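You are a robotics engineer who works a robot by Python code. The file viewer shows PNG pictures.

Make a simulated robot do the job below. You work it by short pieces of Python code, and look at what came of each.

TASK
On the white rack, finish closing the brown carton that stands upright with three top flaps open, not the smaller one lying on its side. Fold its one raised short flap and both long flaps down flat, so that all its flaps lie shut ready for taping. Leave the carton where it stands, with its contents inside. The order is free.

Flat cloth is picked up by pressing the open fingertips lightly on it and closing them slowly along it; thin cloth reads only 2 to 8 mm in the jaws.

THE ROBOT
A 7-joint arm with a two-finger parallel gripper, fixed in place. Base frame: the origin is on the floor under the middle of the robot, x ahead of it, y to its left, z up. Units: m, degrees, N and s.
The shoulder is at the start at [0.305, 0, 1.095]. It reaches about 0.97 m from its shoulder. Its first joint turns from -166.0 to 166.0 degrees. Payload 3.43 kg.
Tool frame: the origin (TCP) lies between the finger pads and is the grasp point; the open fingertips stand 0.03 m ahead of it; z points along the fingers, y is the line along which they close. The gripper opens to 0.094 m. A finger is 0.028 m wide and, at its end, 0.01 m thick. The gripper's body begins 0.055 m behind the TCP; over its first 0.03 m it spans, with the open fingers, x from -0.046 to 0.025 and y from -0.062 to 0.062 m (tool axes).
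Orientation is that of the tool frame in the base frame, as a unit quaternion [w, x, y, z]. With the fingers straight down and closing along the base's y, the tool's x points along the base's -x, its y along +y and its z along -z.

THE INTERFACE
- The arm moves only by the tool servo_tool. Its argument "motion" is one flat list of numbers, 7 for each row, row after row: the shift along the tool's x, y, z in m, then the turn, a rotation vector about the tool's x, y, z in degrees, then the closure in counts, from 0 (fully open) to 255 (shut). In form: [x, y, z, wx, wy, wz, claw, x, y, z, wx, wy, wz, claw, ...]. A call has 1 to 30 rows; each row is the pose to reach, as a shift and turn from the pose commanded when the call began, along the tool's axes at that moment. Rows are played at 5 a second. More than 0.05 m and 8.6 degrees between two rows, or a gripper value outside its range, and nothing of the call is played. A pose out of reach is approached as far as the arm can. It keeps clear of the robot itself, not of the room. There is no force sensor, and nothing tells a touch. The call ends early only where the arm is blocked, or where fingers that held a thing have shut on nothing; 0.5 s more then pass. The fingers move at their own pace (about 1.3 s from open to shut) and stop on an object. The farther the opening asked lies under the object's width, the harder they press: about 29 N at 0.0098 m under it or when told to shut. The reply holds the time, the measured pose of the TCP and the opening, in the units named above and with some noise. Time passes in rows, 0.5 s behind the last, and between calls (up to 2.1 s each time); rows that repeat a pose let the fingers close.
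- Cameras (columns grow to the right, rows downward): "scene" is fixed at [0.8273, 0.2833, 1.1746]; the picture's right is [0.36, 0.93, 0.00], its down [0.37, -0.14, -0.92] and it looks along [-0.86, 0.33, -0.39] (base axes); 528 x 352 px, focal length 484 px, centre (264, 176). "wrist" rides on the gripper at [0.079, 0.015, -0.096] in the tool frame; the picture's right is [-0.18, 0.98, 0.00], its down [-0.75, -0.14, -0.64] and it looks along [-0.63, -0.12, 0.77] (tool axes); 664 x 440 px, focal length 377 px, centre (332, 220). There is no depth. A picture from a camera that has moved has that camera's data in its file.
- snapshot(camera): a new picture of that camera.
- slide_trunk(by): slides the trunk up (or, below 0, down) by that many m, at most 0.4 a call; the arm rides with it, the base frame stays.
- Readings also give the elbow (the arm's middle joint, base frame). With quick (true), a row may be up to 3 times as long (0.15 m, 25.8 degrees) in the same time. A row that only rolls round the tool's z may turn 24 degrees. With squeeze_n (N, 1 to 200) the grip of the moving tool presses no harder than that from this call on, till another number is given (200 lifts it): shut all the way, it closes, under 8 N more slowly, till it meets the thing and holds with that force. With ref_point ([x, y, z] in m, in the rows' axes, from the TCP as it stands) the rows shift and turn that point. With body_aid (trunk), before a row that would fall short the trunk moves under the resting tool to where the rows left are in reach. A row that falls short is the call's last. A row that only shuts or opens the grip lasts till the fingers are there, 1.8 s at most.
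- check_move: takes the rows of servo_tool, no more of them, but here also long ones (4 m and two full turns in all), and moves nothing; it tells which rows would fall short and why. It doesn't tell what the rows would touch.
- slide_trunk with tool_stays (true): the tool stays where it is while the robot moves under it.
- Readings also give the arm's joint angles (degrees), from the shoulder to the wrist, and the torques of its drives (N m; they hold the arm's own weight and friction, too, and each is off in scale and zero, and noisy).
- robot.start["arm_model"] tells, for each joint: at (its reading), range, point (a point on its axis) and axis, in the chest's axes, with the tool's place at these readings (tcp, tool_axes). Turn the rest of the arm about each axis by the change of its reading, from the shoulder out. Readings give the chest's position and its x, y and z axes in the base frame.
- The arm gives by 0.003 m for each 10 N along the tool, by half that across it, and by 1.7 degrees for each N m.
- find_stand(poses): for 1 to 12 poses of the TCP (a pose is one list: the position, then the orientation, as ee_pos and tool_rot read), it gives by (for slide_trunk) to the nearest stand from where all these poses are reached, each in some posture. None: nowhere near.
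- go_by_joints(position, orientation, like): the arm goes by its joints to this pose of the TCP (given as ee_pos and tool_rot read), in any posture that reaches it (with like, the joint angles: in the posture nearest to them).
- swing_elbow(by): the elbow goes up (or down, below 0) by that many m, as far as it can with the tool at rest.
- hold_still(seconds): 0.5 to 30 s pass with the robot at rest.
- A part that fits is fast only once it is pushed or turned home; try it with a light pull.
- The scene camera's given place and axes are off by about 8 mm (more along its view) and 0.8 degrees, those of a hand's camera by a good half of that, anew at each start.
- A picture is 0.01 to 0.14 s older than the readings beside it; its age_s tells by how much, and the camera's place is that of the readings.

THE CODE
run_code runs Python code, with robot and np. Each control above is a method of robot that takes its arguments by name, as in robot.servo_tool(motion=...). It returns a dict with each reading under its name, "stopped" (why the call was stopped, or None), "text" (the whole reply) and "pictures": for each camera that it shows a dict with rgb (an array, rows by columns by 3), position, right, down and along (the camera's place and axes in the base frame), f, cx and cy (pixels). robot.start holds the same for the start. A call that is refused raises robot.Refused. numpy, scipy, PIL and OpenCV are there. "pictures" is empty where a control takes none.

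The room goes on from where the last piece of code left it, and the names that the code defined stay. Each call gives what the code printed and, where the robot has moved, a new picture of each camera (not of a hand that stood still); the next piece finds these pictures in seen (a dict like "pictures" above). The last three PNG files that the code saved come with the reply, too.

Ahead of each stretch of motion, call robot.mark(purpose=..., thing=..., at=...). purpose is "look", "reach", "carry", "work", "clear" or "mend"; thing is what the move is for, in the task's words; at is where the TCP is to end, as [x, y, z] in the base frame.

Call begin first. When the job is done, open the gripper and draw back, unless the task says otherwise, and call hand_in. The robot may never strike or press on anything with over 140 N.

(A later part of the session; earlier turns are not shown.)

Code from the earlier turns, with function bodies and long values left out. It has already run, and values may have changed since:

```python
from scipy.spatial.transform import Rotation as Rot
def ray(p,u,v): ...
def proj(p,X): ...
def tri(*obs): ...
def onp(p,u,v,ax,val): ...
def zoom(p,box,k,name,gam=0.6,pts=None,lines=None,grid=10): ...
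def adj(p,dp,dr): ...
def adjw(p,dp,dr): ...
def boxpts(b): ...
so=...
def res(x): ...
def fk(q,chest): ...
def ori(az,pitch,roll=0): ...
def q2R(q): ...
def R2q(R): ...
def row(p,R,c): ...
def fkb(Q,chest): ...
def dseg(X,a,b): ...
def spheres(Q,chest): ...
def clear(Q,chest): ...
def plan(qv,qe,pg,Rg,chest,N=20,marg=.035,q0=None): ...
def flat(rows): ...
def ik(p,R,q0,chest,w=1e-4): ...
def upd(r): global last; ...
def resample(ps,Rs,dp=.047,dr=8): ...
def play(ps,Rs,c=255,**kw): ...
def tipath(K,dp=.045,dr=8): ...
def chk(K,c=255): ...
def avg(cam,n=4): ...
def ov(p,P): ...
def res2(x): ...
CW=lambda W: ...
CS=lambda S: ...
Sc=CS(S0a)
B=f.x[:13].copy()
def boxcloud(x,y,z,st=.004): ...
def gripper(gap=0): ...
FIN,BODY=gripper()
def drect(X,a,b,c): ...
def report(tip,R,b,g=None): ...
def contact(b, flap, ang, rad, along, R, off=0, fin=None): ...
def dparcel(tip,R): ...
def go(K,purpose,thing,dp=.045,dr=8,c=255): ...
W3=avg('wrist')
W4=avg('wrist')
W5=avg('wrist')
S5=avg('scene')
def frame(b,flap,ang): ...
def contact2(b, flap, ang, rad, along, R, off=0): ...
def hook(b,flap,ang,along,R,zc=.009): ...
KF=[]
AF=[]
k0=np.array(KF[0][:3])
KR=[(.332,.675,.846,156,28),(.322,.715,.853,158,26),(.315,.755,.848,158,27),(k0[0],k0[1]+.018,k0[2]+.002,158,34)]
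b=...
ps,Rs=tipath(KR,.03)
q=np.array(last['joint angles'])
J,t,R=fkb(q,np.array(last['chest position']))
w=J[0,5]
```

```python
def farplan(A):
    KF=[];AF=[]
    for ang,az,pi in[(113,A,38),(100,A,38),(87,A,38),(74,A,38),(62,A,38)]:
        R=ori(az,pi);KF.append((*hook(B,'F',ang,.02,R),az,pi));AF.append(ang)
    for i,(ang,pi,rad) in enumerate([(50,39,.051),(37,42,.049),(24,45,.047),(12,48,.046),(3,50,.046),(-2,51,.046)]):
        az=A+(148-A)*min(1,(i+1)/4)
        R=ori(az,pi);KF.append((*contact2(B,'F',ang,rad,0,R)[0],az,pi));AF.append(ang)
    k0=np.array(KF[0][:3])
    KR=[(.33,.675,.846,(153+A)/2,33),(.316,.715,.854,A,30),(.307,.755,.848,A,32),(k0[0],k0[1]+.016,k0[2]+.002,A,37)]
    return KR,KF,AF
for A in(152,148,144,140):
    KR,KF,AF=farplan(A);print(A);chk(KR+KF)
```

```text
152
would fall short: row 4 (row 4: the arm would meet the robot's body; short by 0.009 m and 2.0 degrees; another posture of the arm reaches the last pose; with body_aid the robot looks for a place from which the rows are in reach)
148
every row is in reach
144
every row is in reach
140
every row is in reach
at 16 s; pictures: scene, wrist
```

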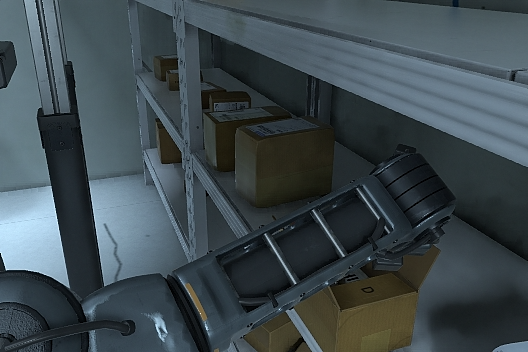

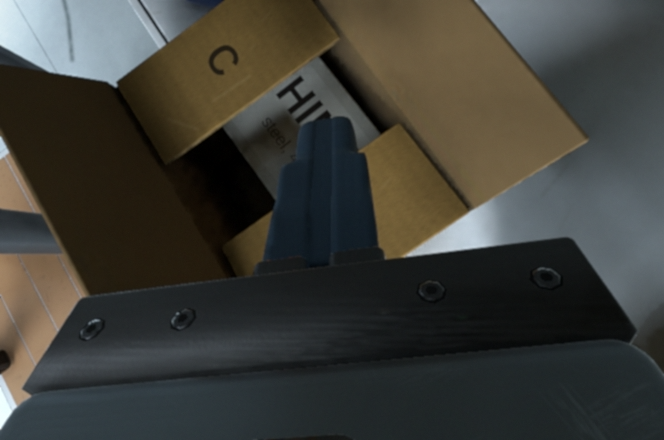

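```python
KR,KF,AF=farplan(147)
for k,ang in zip(KR+KF,[113]*4+AF):
    b=B.copy();b[10]=ang;tip=np.array(k[:3]);R=ori(*k[3:]);print(ang,tip,report(tip,R,b))
r=go(KR,'reach','far long flap of the carton',dp=.024)
W6=avg('wrist')
zoom(W6,(0,0,664,300),2,'a.png',gam=.5,lines=ov(CW(W6),boxpts(B)),grid=20)
```

```text
113 [0.33  0.675 0.846] fN=94 fF=45 fD=72 fW=71 bN=60 bF=76 bD=90 bW=90 wrist [0.501 0.576 0.974]
113 [0.316 0.715 0.854] fN=126 fF=15 fD=81 fW=76 bN=90 bF=56 bD=92 bW=92 wrist [0.487 0.604 0.972]
113 [0.307 0.755 0.848] fN=161 fF=18 fD=88 fW=83 bN=119 bF=29 bD=89 bW=89 wrist [0.474 0.646 0.973]
113 [0.3063 0.7655 0.8276] fN=167 fF=11 fD=78 fW=73 bN=124 bF=15 bD=78 bW=77 wrist [0.464 0.663 0.969]
113 [0.3063 0.7495 0.8256] fN=152 fF=1 fD=67 fW=61 bN=112 bF=20 bD=77 bW=77 wrist [0.462 0.649 0.97 ]
100 [0.3062 0.7349 0.8303] fN=141 fF=1 fD=65 fW=58 bN=102 bF=20 bD=82 bW=82 wrist [0.461 0.634 0.975]
87 [0.306  0.7195 0.8316] fN=128 fF=1 fD=63 fW=55 bN=91 bF=20 bD=83 bW=83 wrist [0.461 0.619 0.976]
74 [0.3059 0.7043 0.8294] fN=113 fF=2 fD=59 fW=53 bN=77 bF=21 bD=81 bW=81 wrist [0.461 0.603 0.974]
62 [0.3057 0.691  0.8244] fN=99 fF=2 fD=54 fW=48 bN=63 bF=21 bD=76 bW=76 wrist [0.461 0.59  0.969]
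50 [0.3015 0.6811 0.8165] fN=88 fF=2 fD=47 fW=43 bN=52 bF=20 bD=69 bW=69 wrist [0.455 0.582 0.964]
37 [0.3014 0.6713 0.8093] fN=79 fF=2 fD=41 fW=42 bN=43 bF=27 bD=67 bW=67 wrist [0.449 0.577 0.967]
24 [0.3013 0.6633 0.7994] fN=71 fF=1 fD=32 fW=41 bN=34 bF=35 bD=62 bW=62 wrist [0.442 0.575 0.966]
12 [0.3013 0.6575 0.7883] fN=64 fF=1 fD=24 fW=41 bN=27 bF=42 bD=56 bW=56 wrist [0.435 0.574 0.963]
3 [0.3013 0.6543 0.7791] fN=58 fF=2 fD=18 fW=38 bN=23 bF=47 bD=50 bW=50 wrist [0.429 0.574 0.959]
-2 [0.3012 0.6533 0.7743] fN=56 fF=1 fD=15 fW=37 bN=21 bF=50 bD=47 bW=47 wrist [0.427 0.575 0.957]
clock: 19.1
ee_pos: [0.3264, 0.7524, 0.8455]
tool_rot: [-0.43, 0.252, 0.858, 0.126]
finger_gap: 0.0
joint angles: [-69.1, 48.2, -17.6, 52.1, 61.3, -75.4, 113.0]
joint torques: [2.65, 40.1, 3.24, 11.39, 0.85, 0.39, 0.02]
elbow: [0.4081, 0.3071, 0.9566]
joints allow a turn about the tool's z of: [60.0, 0.0]
trunk travel left (down, up): [-0.31, 0.18]
chest position: [0.3052, 0.0019, 1.1931]
chest axes: [[1.0, -0.0002, -0.0012], [0.0002, 1.0, -0.0014], [0.0012, 0.0014, 1.0]]
err [ 0.     -0.0001 -0.0002] 0.36151392801725174 None
at 19 s; pictures: scene, wrist, a.png
```

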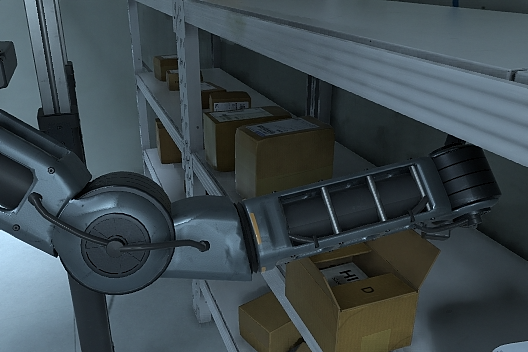

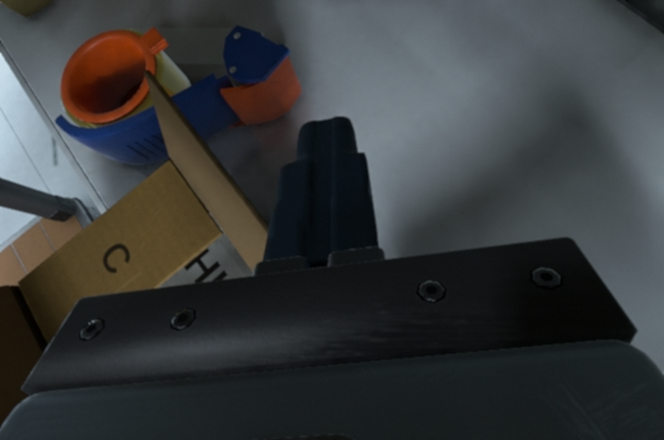

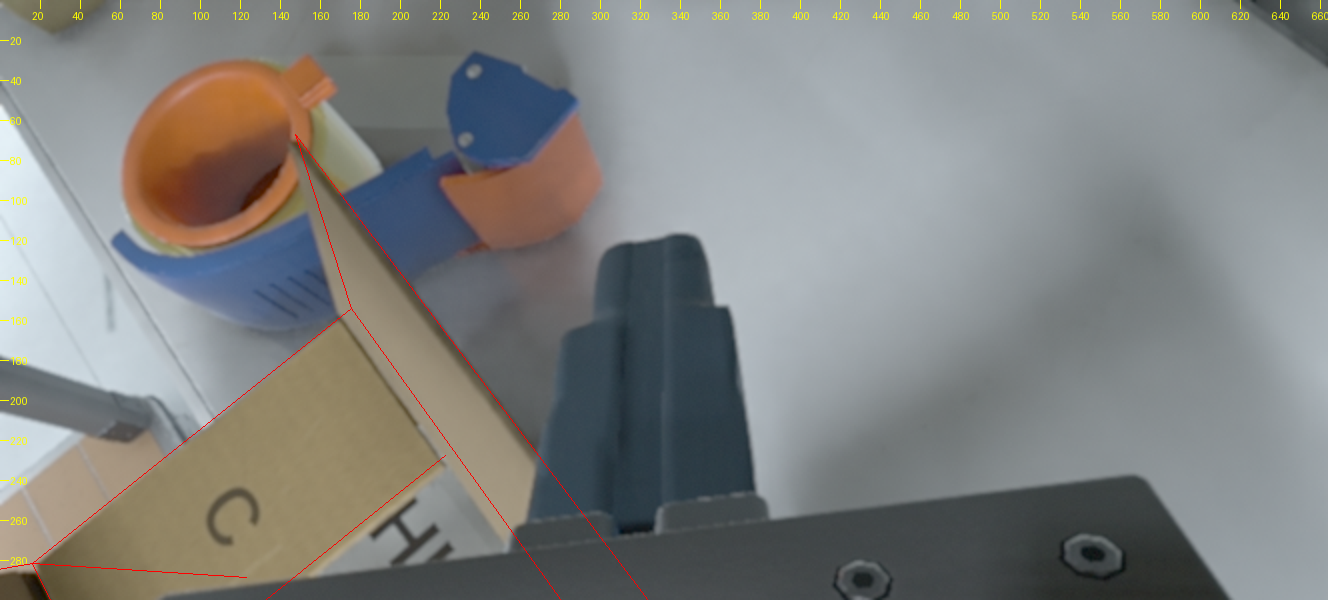

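```python
r=go(KF[:10],'work','far long flap of the carton',dp=.0125)
W7=avg('wrist');b=B.copy();b[10]=3
zoom(W7,(0,0,664,300),2,'a.png',gam=.5,lines=ov(CW(W7),boxpts(b)),grid=20)
S7=avg('scene');zoom(S7,(255,185,455,352),6,'b.png')
```

```text
clock: 21.9
ee_pos: [0.3172, 0.6434, 0.8043]
tool_rot: [-0.328, 0.259, 0.904, 0.094]
finger_gap: 0.0
joint angles: [-62.6, 32.4, -23.7, 80.8, 47.1, -88.4, 125.3]
joint torques: [1.67, 33.02, 3.09, 11.02, 0.77, 0.21, -0.06]
elbow: [0.4018, 0.2265, 0.8728]
joints allow a turn about the tool's z of: [50.0, -310.0]
trunk travel left (down, up): [-0.31, 0.18]
chest position: [0.3052, 0.0017, 1.1931]
chest axes: [[1.0, 0.0, -0.0012], [0.0, 1.0, -0.0012], [0.0012, 0.0012, 1.0]]
err [-0.0004 -0.0007  0.0022] 0.1170721304973676 None
at 22 s; pictures: scene, wrist, a.png, b.png
```

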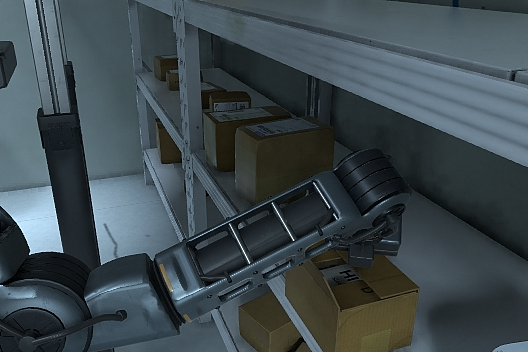

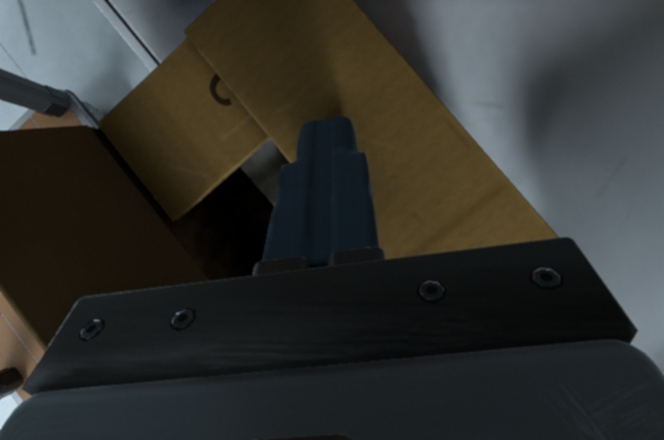

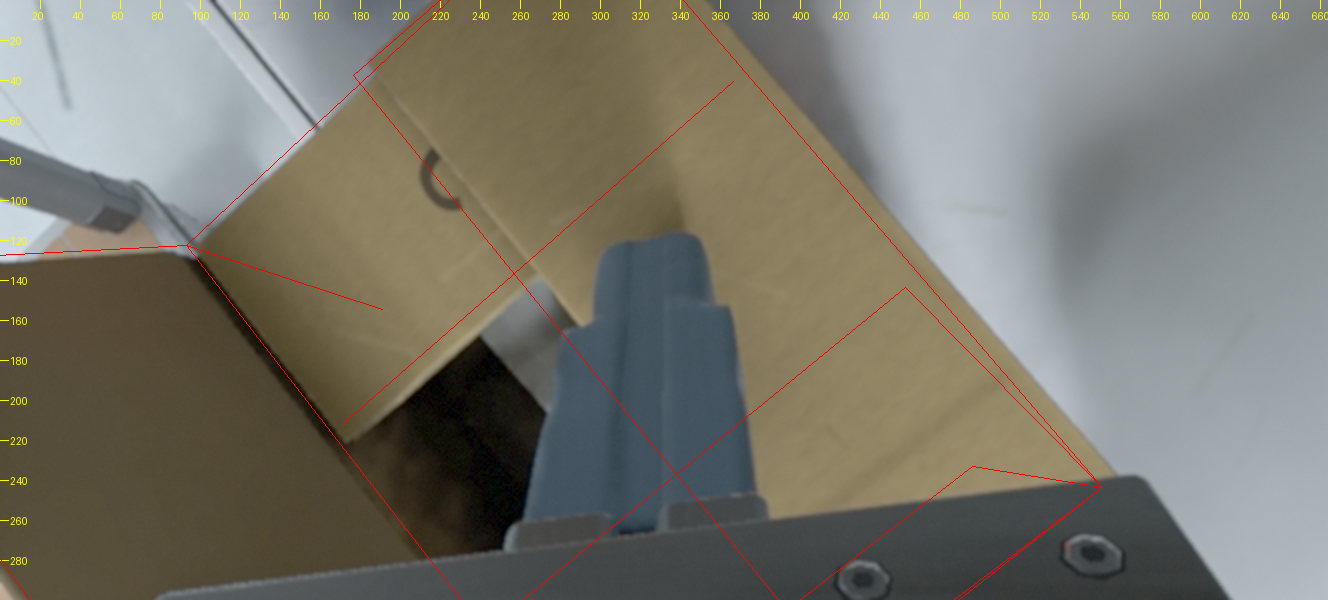

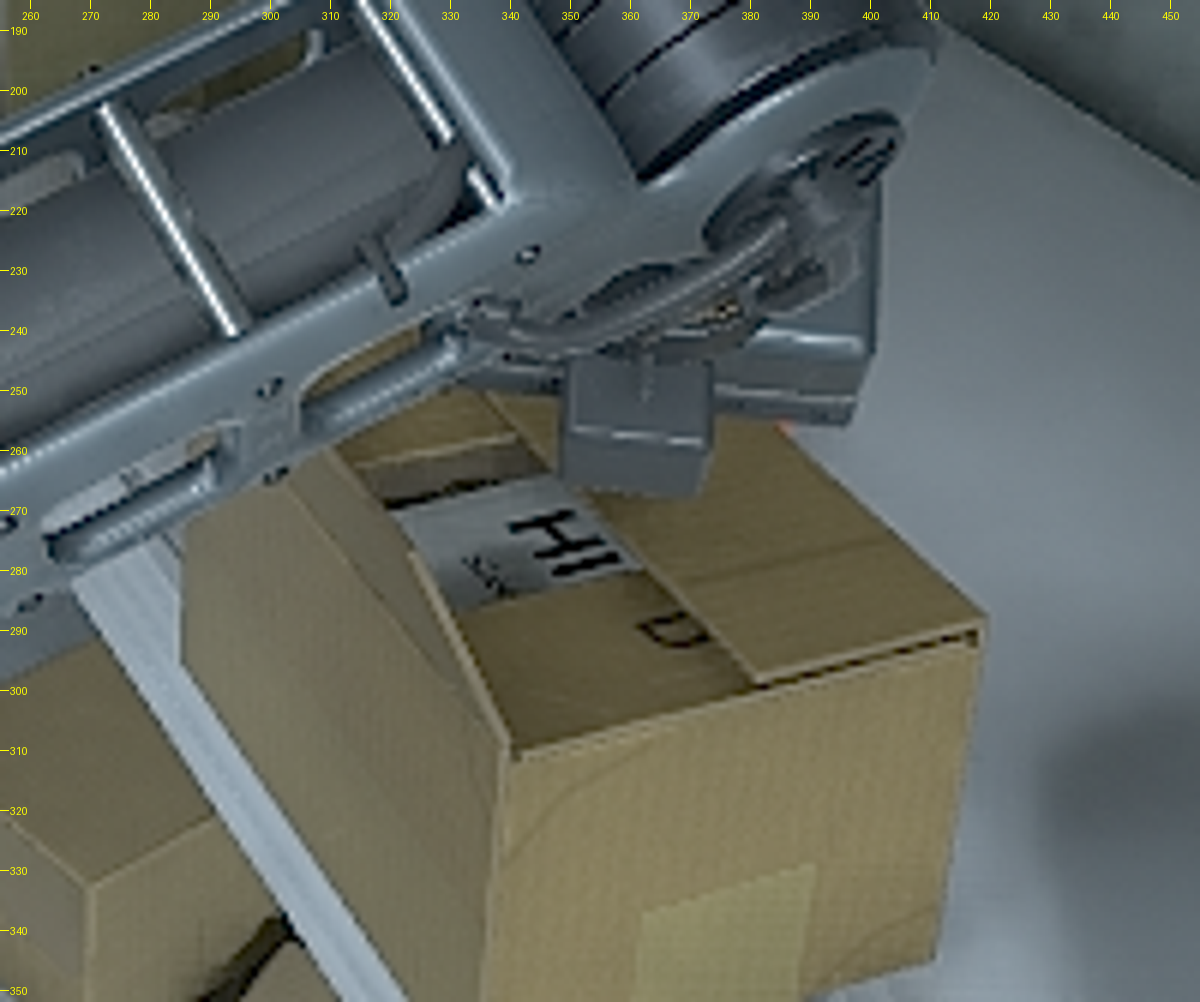

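```python
KN=[];AN=[]
for ang,az,pi,off in[(114,122,38,.014),(100,122,38,0),(85,122,38,0),(70,122,39,0),(55,122,41,0),(40,122,43,0),(25,122,46,0),(12,122,49,0),(3,122,50,0)]:
    R=ori(az,pi);tip=contact(B,'N',ang,.05 if ang>50 else .047 if ang>20 else .045,0,R,off);KN.append((*tip,az,pi));AN.append(ang)
B[10]=3
k=KF[9];KP=[(k[0],k[1],k[2]-.0028,k[3],k[4])]
KC=[(.303,.645,.82,144,42)]
KR2=[(.303,.60,.852,136,36),(.302,.545,.856,128,36),(.301,.512,.835,124,37),(.301,.512,.805,122,38),KN[0]]
for k,ang in zip(KN,AN):
    b=B.copy();b[9]=ang;tip=np.array(k[:3]);R=ori(*k[3:]);print(ang,tip,report(tip,R,b))
ps,Rs=tipath(KC+KR2,.015)
for i in range(len(ps)):print(report(ps[i]+Rs[i].apply([0,0,.03]),Rs[i],B))
chk(KP+KC+KR2+KN)
```

```text
114 [0.3    0.5262 0.794 ] fN=16 fF=100 fD=59 fW=51 bN=50 bF=154 bD=108 bW=108 wrist [0.398 0.369 0.939]
100 [0.3003 0.5503 0.8047] fN=1 fF=83 fD=46 fW=38 bN=47 bF=140 bD=97 bW=97 wrist [0.398 0.393 0.949]
85 [0.3004 0.5638 0.8075] fN=1 fF=73 fD=41 fW=33 bN=51 bF=130 bD=91 bW=91 wrist [0.399 0.407 0.952]
70 [0.3005 0.5785 0.8084] fN=2 fF=62 fD=40 fW=32 bN=56 bF=119 bD=85 bW=85 wrist [0.397 0.424 0.956]
55 [0.3007 0.5955 0.8078] fN=2 fF=48 fD=40 fW=33 bN=60 bF=108 bD=81 bW=80 wrist [0.395 0.445 0.962]
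40 [0.3008 0.6072 0.8038] fN=2 fF=37 fD=36 fW=35 bN=63 bF=98 bD=74 bW=73 wrist [0.392 0.461 0.964]
25 [0.3009 0.6179 0.7962] fN=2 fF=24 fD=30 fW=37 bN=65 bF=88 bD=67 bW=65 wrist [0.387 0.479 0.965]
12 [0.301  0.6225 0.7859] fN=1 fF=15 fD=22 fW=35 bN=58 bF=79 bD=60 bW=58 wrist [0.383 0.492 0.963]
3 [0.301  0.6254 0.7785] fN=1 fF=7 fD=18 fW=31 bN=51 bF=72 bD=53 bW=51 wrist [0.381 0.497 0.959]
fN=58 fF=15 fD=27 fW=49 bN=22 bF=58 bD=60 bW=60 wrist [0.435 0.563 0.966]
fN=58 fF=29 fD=40 fW=59 bN=27 bF=70 bD=70 bW=70 wrist [0.44  0.551 0.972]
fN=57 fF=42 fD=52 fW=71 bN=31 bF=81 bD=79 bW=79 wrist [0.444 0.538 0.978]
fN=49 fF=51 fD=60 fW=70 bN=26 bF=93 bD=85 bW=85 wrist [0.443 0.518 0.982]
fN=43 fF=60 fD=68 fW=70 bN=29 bF=107 bD=91 bW=91 wrist [0.442 0.498 0.985]
fN=38 fF=72 fD=77 fW=74 bN=35 bF=119 bD=99 bW=99 wrist [0.441 0.478 0.988]
fN=33 fF=82 fD=81 fW=76 bN=39 bF=129 bD=106 bW=106 wrist [0.437 0.458 0.991]
fN=24 fF=91 fD=82 fW=77 bN=47 bF=140 bD=115 bW=115 wrist [0.432 0.438 0.992]
fN=17 fF=101 fD=84 fW=79 bN=59 bF=152 bD=125 bW=125 wrist [0.426 0.418 0.993]
fN=17 fF=113 fD=89 fW=83 bN=66 bF=165 bD=134 bW=134 wrist [0.42  0.399 0.994]
fN=15 fF=120 fD=89 fW=83 bN=70 bF=172 bD=136 bW=136 wrist [0.415 0.383 0.989]
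fN=22 fF=126 fD=90 fW=83 bN=75 bF=179 bD=139 bW=139 wrist [0.41  0.368 0.982]
fN=26 fF=130 fD=90 fW=84 bN=80 bF=185 bD=140 bW=140 wrist [0.405 0.356 0.974]
fN=21 fF=122 fD=81 fW=75 bN=74 bF=178 bD=132 bW=132 wrist [0.402 0.355 0.96 ]
fN=22 fF=114 fD=72 fW=65 bN=65 bF=169 bD=123 bW=123 wrist [0.399 0.357 0.948]
fN=15 fF=100 fD=59 fW=51 bN=50 bF=154 bD=108 bW=108 wrist [0.398 0.369 0.939]
every row is in reach
at 22 s; pictures: scene, wrist
```

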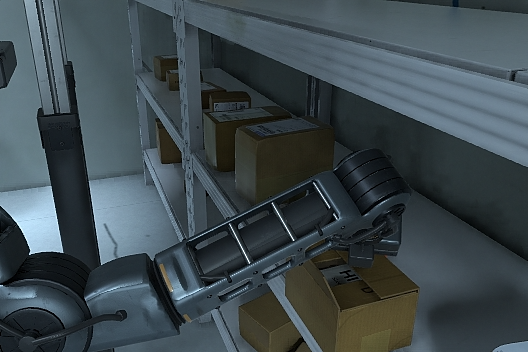

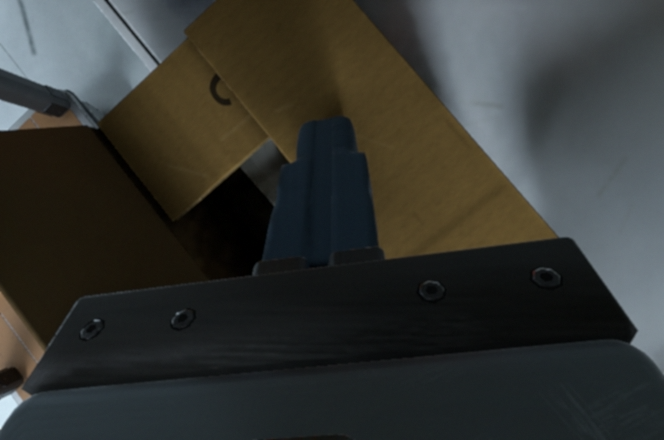

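```python
r=go(KP,'work','far long flap of the carton')
S8=avg('scene');zoom(S8,(320,255,430,325),10,'a.png')
r=go(KC+KR2[:1],'clear','far long flap of the carton',dp=.035)
S9=avg('scene');zoom(S9,(320,255,430,325),10,'b.png')
```

```text
clock: 22.2
ee_pos: [0.3172, 0.6434, 0.8041]
tool_rot: [-0.329, 0.259, 0.904, 0.094]
finger_gap: 0.0
joint angles: [-62.6, 32.4, -23.7, 80.7, 47.1, -88.3, 125.2]
joint torques: [2.27, 28.31, 2.56, 9.19, 0.23, 0.55, -0.1]
elbow: [0.4018, 0.2265, 0.8728]
joints allow a turn about the tool's z of: [50.0, -310.0]
trunk travel left (down, up): [-0.31, 0.18]
chest position: [0.3052, 0.0014, 1.1932]
chest axes: [[1.0, 0.0, -0.0011], [0.0, 1.0, -0.0009], [0.0011, 0.0009, 1.0]]
err [-0.0004 -0.0007  0.0048] 0.045712209592578115 None
clock: 23.9
ee_pos: [0.321, 0.5825, 0.8694]
tool_rot: [-0.42, 0.334, 0.827, 0.17]
finger_gap: 0.0
joint angles: [-59.1, 19.6, -18.4, 105.0, 49.0, -86.6, 136.4]
joint torques: [2.94, 25.37, 1.12, 10.79, 0.84, 1.08, 0.09]
elbow: [0.3802, 0.1492, 0.8297]
joints allow a turn about the tool's z of: [40.0, -360.0]
trunk travel left (down, up): [-0.31, 0.18]
chest position: [0.3052, 0.0014, 1.1931]
chest axes: [[1.0, -0.0001, -0.0012], [0.0001, 1.0, -0.001], [0.0012, 0.001, 1.0]]
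err [ 0.0005 -0.0006 -0.0002] 0.14183429626638386 None
at 24 s; pictures: scene, wrist, a.png, b.png
```

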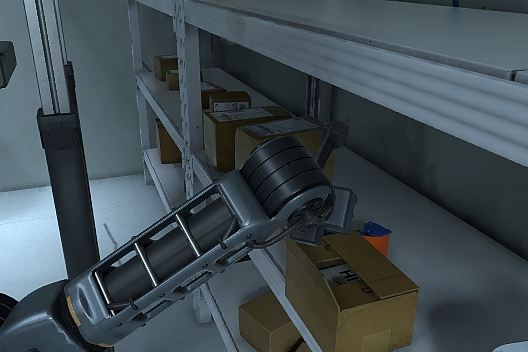

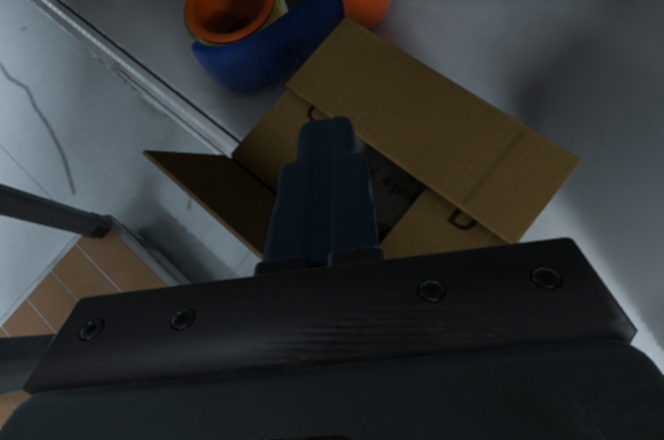

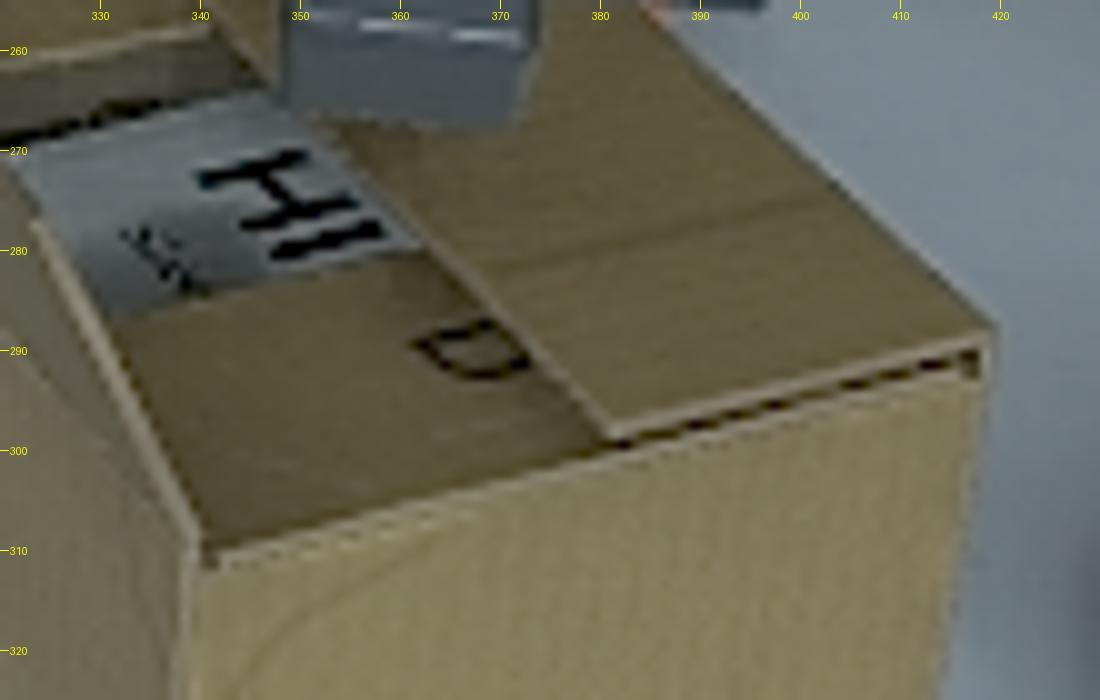

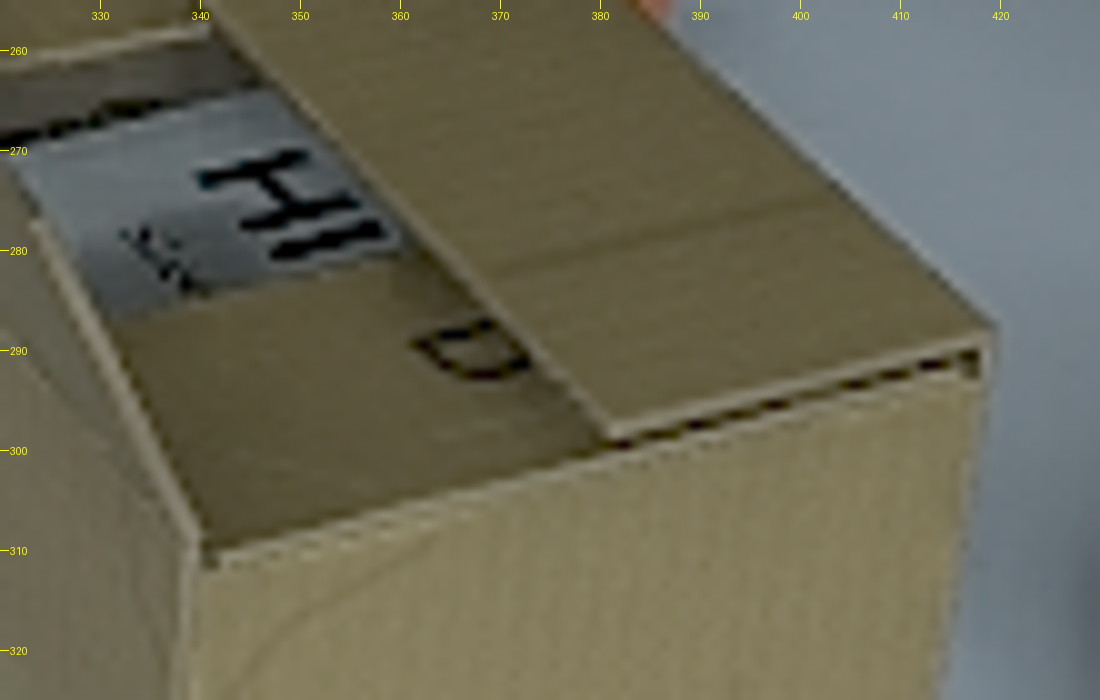

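```python
W9=avg('wrist')
print('F hinge +x',tri((Sc,419.5,287.5),(CW(W9),581,159)))
print('F tip +x',tri((Sc,381,297.7),(CW(W9),515,243)))
print('D letter',tri((Sc,367.5,289.7),(CW(W9),462,217)))
zoom(W9,(340,120,600,270),5,'a.png')
zoom(W5,(300,10,500,230),5,'b.png')
zoom(S5,(320,255,430,325),10,'c.png')
```

```text
F hinge +x (array([0.3902, 0.7002, 0.7724]), [array([ 0.9, -0.4]), array([-2.2,  1.5])])
F tip +x (array([0.3894, 0.6377, 0.7709]), [array([ 1.3, -0.3]), array([-2.9,  1.5])])
D letter (array([0.3583, 0.6358, 0.763 ]), [array([ 0.6, -0.1]), array([-1.2,  0.6])])
at 24 s; pictures: a.png, b.png, c.png
```

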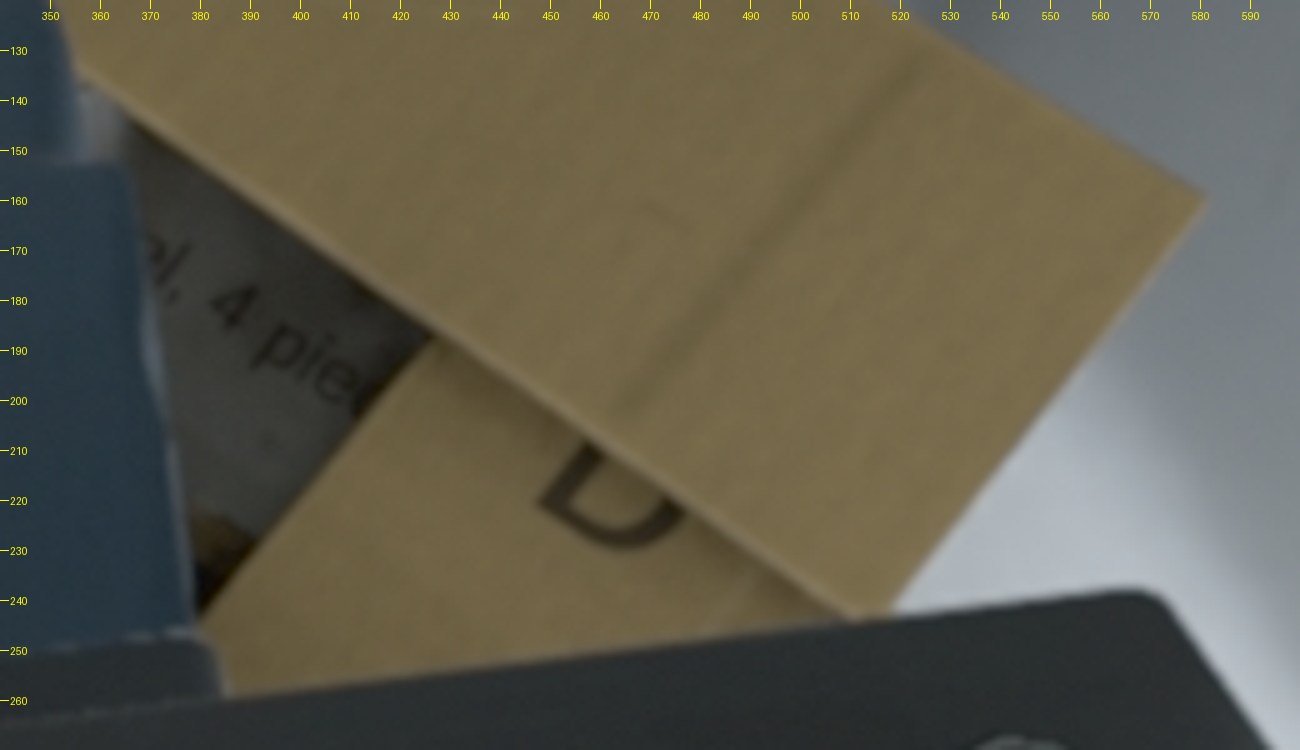

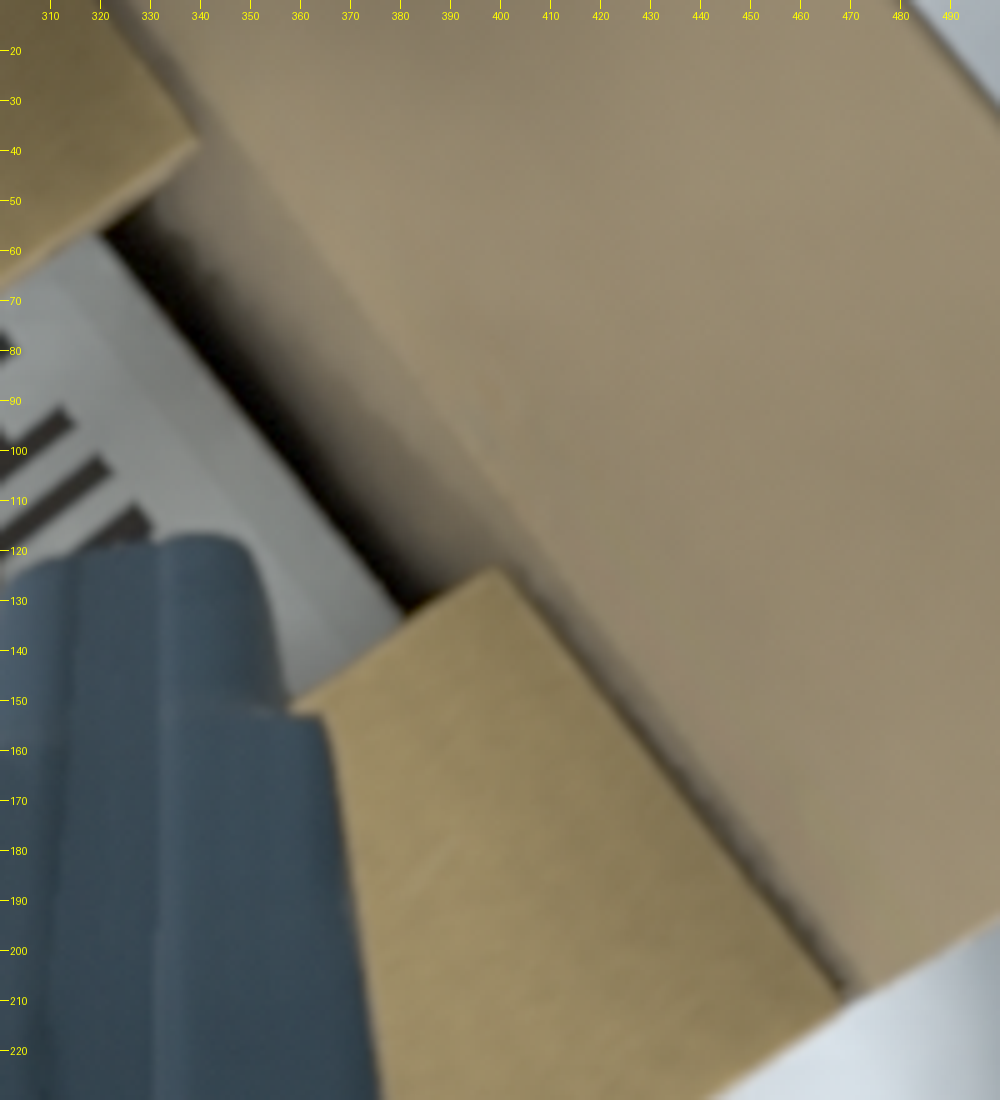

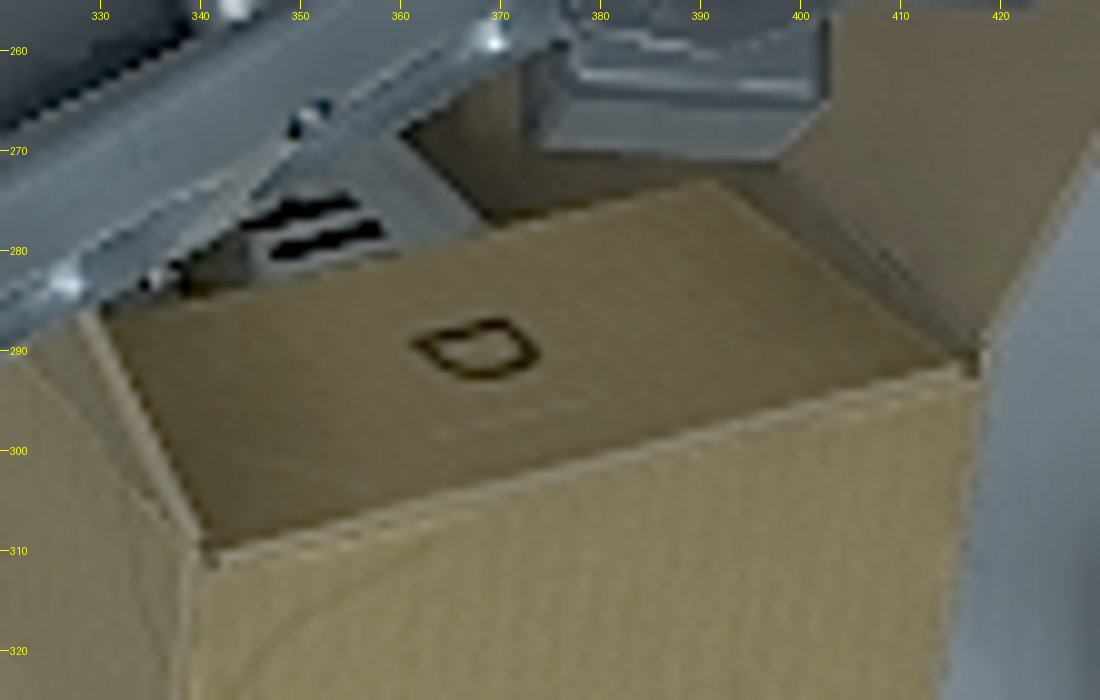

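```python
def slope(a,b,y):
    A=onp(Sc,*a,1,y);Bq=onp(Sc,*b,1,y+.0006);return A,Bq,np.degrees(np.arctan2(Bq[2]-A[2],abs(Bq[0]-A[0])))
print('D edge',slope((415.7,290.7),(391,272.8),.695))
print('far crease',slope((419.5,287.5),(383,255),.70))
print(tri((Sc,391,272.8),(CW(W5),399,123)),tri((Sc,415.7,290.7),(CW(W5),468,209)))
print(tri((CW(W4),414,79),(CW(W5),399,123),(Sc,391,272.8)))
```

```text
D edge (array([0.3879, 0.695 , 0.7661]), array([0.3292, 0.6956, 0.7586]), np.float64(-7.280284539154114))
far crease (array([0.3889, 0.7   , 0.7709]), array([0.2984, 0.7006, 0.771 ]), np.float64(0.03716224061573656))
(array([0.3322, 0.6947, 0.7605]), [array([0.8, 0.1]), array([-2.1, -0. ])]) (array([0.3908, 0.6941, 0.7684]), [array([ 1., -0.]), array([-2.7,  0.1])])
(array([0.3311, 0.6954, 0.7597]), [array([0.5, 2.3]), array([-2.3, -1.8]), array([0.7, 0.1])])
at 24 s; pictures: none, as the robot has not moved
```

```python
KN[-3]=(.3009,.6165,.7975,122,46);KN[-2]=(.301,.621,.788,122,49);KN[-1]=(.301,.623,.7793,122,50)
r=go(KR2[1:],'reach','near long flap of the carton',dp=.026)
if r['stopped'] is None:
    r=go(KN[1:],'work','near long flap of the carton',dp=.0115)
S10=avg('scene');zoom(S10,(255,185,455,352),6,'a.png')
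```

```text
clock: 25.5
ee_pos: [0.3115, 0.5054, 0.8135]
tool_rot: [-0.383, 0.433, 0.788, 0.213]
finger_gap: 0.0
joint angles: [-57.6, 2.0, -19.0, 118.6, 35.2, -80.5, 141.4]
joint torques: [2.13, 15.42, -0.39, 12.96, 0.71, 0.84, 0.0]
elbow: [0.3219, 0.0521, 0.7951]
joints allow a turn about the tool's z of: [30.0, -310.0]
trunk travel left (down, up): [-0.31, 0.18]
chest position: [0.3051, 0.0012, 1.1931]
chest axes: [[1.0, -0.0002, -0.0011], [0.0002, 1.0, -0.0008], [0.0011, 0.0008, 1.0]]
err [-0.0011 -0.0007  0.0011] 0.387851383454165 None
clock: 27.9
ee_pos: [0.3102, 0.6054, 0.8032]
tool_rot: [-0.298, 0.456, 0.822, 0.164]
finger_gap: 0.0
joint angles: [-63.3, 20.1, -23.1, 99.7, 29.1, -83.4, 151.2]
joint torques: [1.86, 25.91, 1.71, 10.51, 0.37, 0.82, 0.17]
elbow: [0.3705, 0.1621, 0.8301]
joints allow a turn about the tool's z of: [20.0, -360.0]
trunk travel left (down, up): [-0.31, 0.18]
chest position: [0.3051, 0.0014, 1.1932]
chest axes: [[1.0, -0.0001, -0.0011], [0.0001, 1.0, -0.0009], [0.0011, 0.0009, 1.0]]
err [-0.001  -0.0012  0.0009] 0.24768971157088754 None
at 28 s; pictures: scene, wrist, a.png
```

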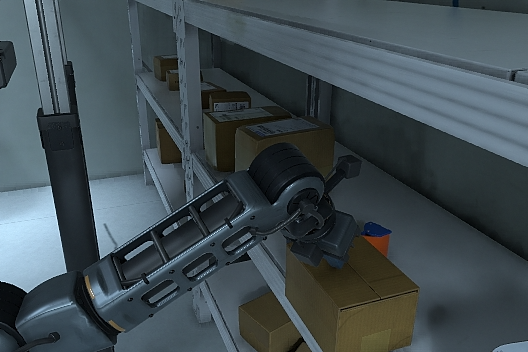

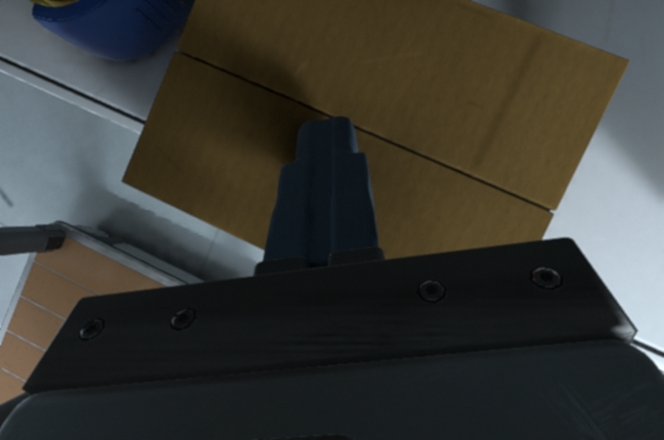

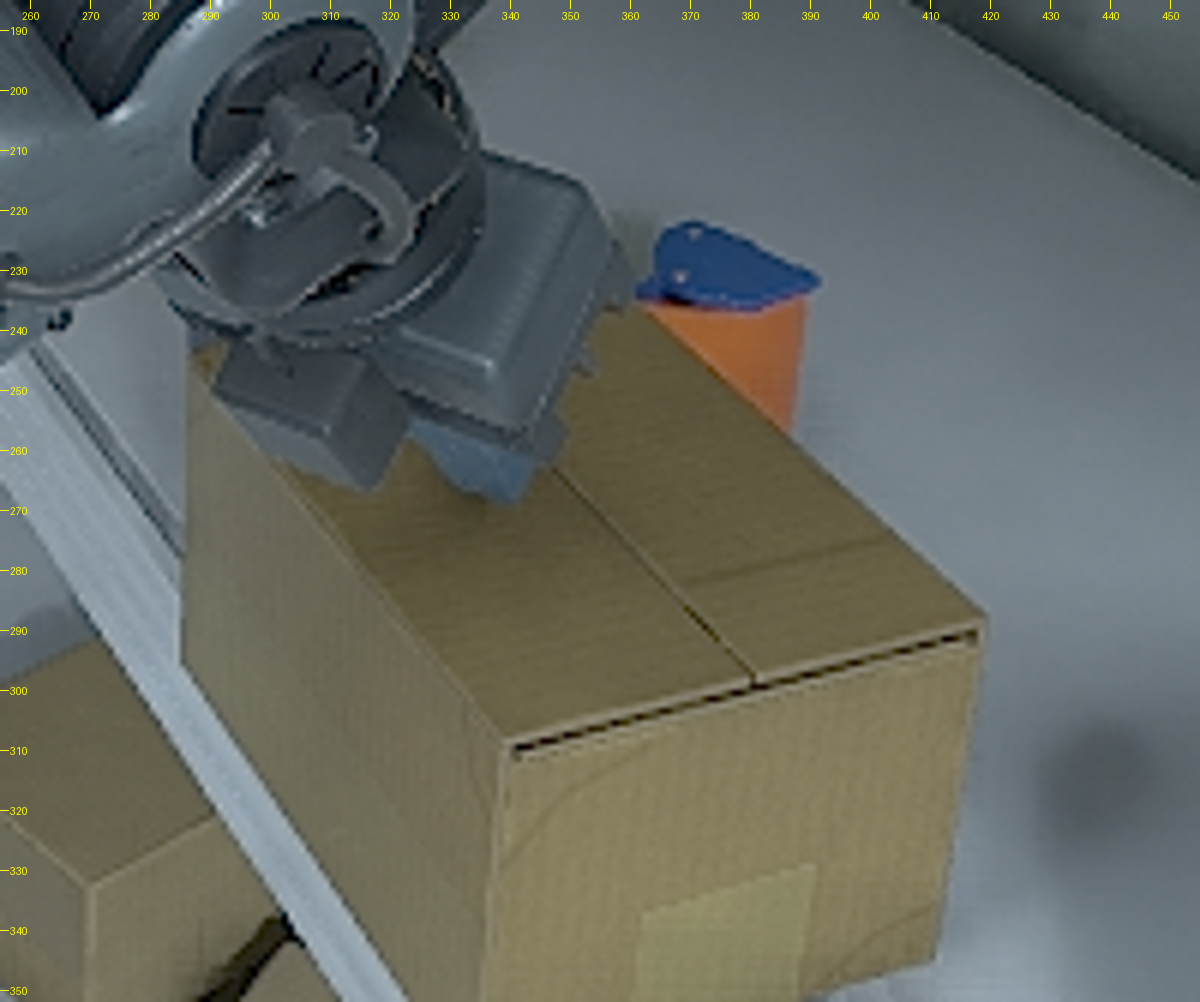

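```python
KE=[(.306,.607,.81,122,48),(.335,.50,.855,122,42)]
ps,Rs=tipath(KE,.032);cs=[255]+[0]*(len(ps)-1)
chk(KE,0)
r=go(KE,'clear','closed carton',dp=.032,c=cs)
S11=avg('scene');b=B.copy();b[9]=b[10]=0
zoom(S11,(255,185,455,352),6,'a.png',pts=[so[k] for k in('tpm','tpp','bmm','bpp')])
```

```text
every row is in reach
clock: 29.3
ee_pos: [0.3438, 0.4804, 0.8762]
tool_rot: [-0.354, 0.442, 0.8, 0.196]
finger_gap: 0.0748
joint angles: [-54.4, 6.6, -18.0, 126.9, 36.2, -95.5, 147.0]
joint torques: [2.27, 17.19, 0.65, 11.5, 0.67, 1.15, 0.02]
elbow: [0.3439, 0.0759, 0.7977]
joints allow a turn about the tool's z of: [20.0, -320.0]
trunk travel left (down, up): [-0.31, 0.18]
chest position: [0.3051, 0.0013, 1.1931]
chest axes: [[1.0, 0.0001, -0.0011], [-0.0001, 1.0, -0.0008], [0.0011, 0.0008, 1.0]]
err [-0.003  -0.0007  0.0011] 0.28147782746381605 None
at 29 s; pictures: scene, wrist, a.png
```

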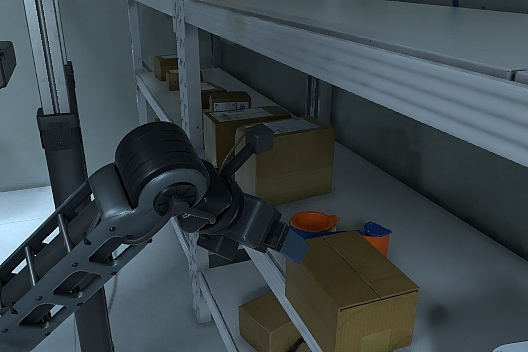

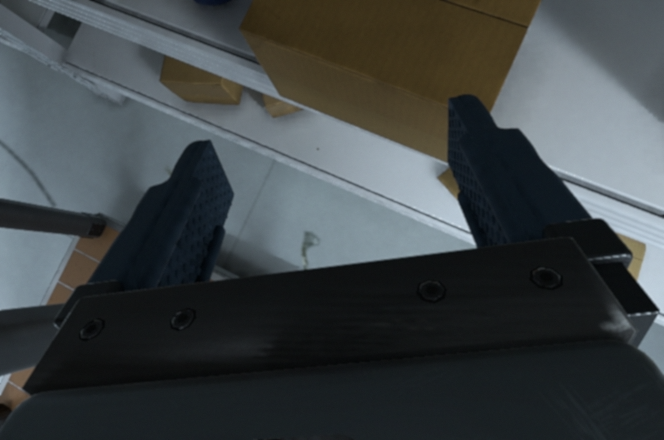

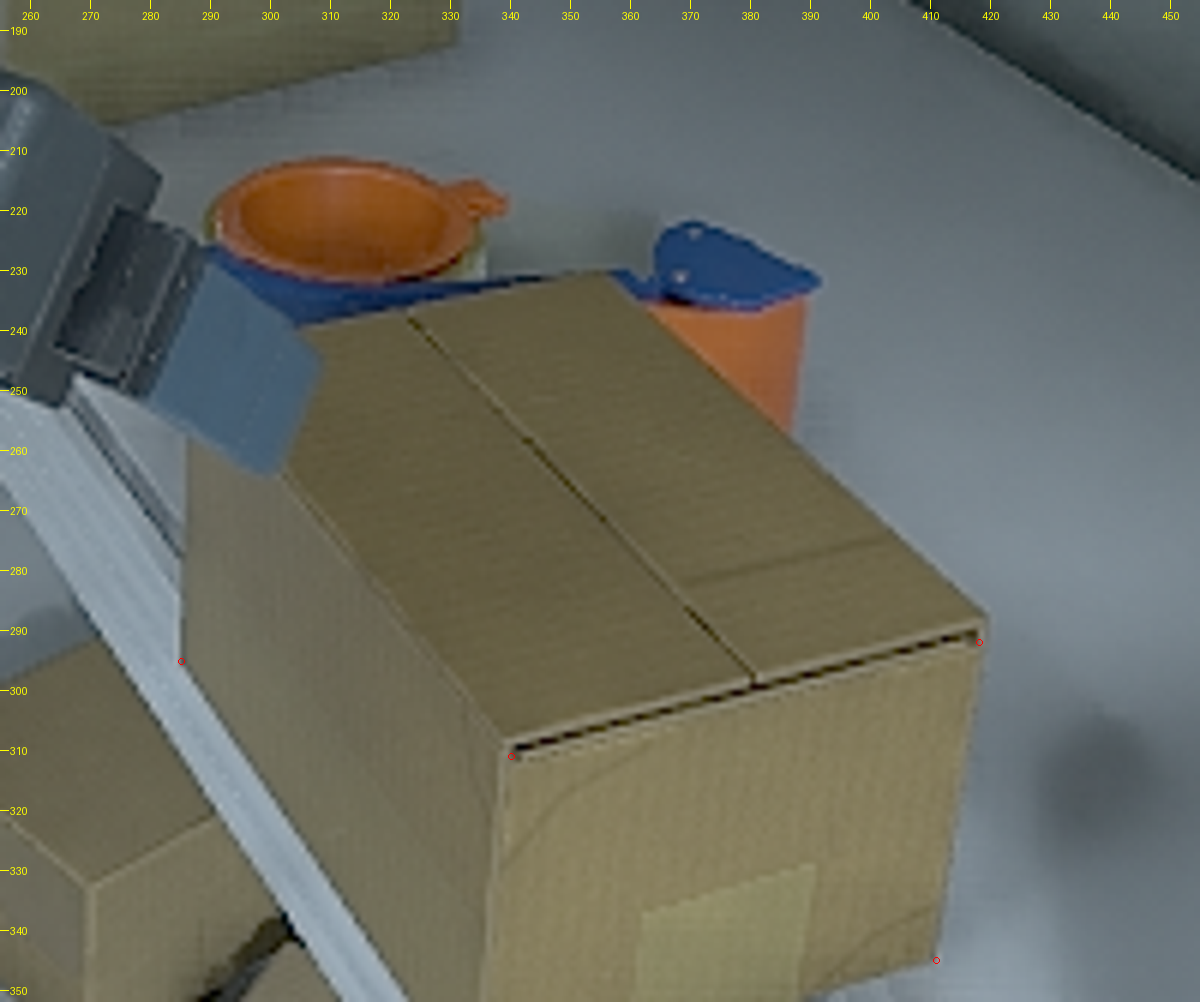

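Request:
hand_in()

```text
Handed in.
```

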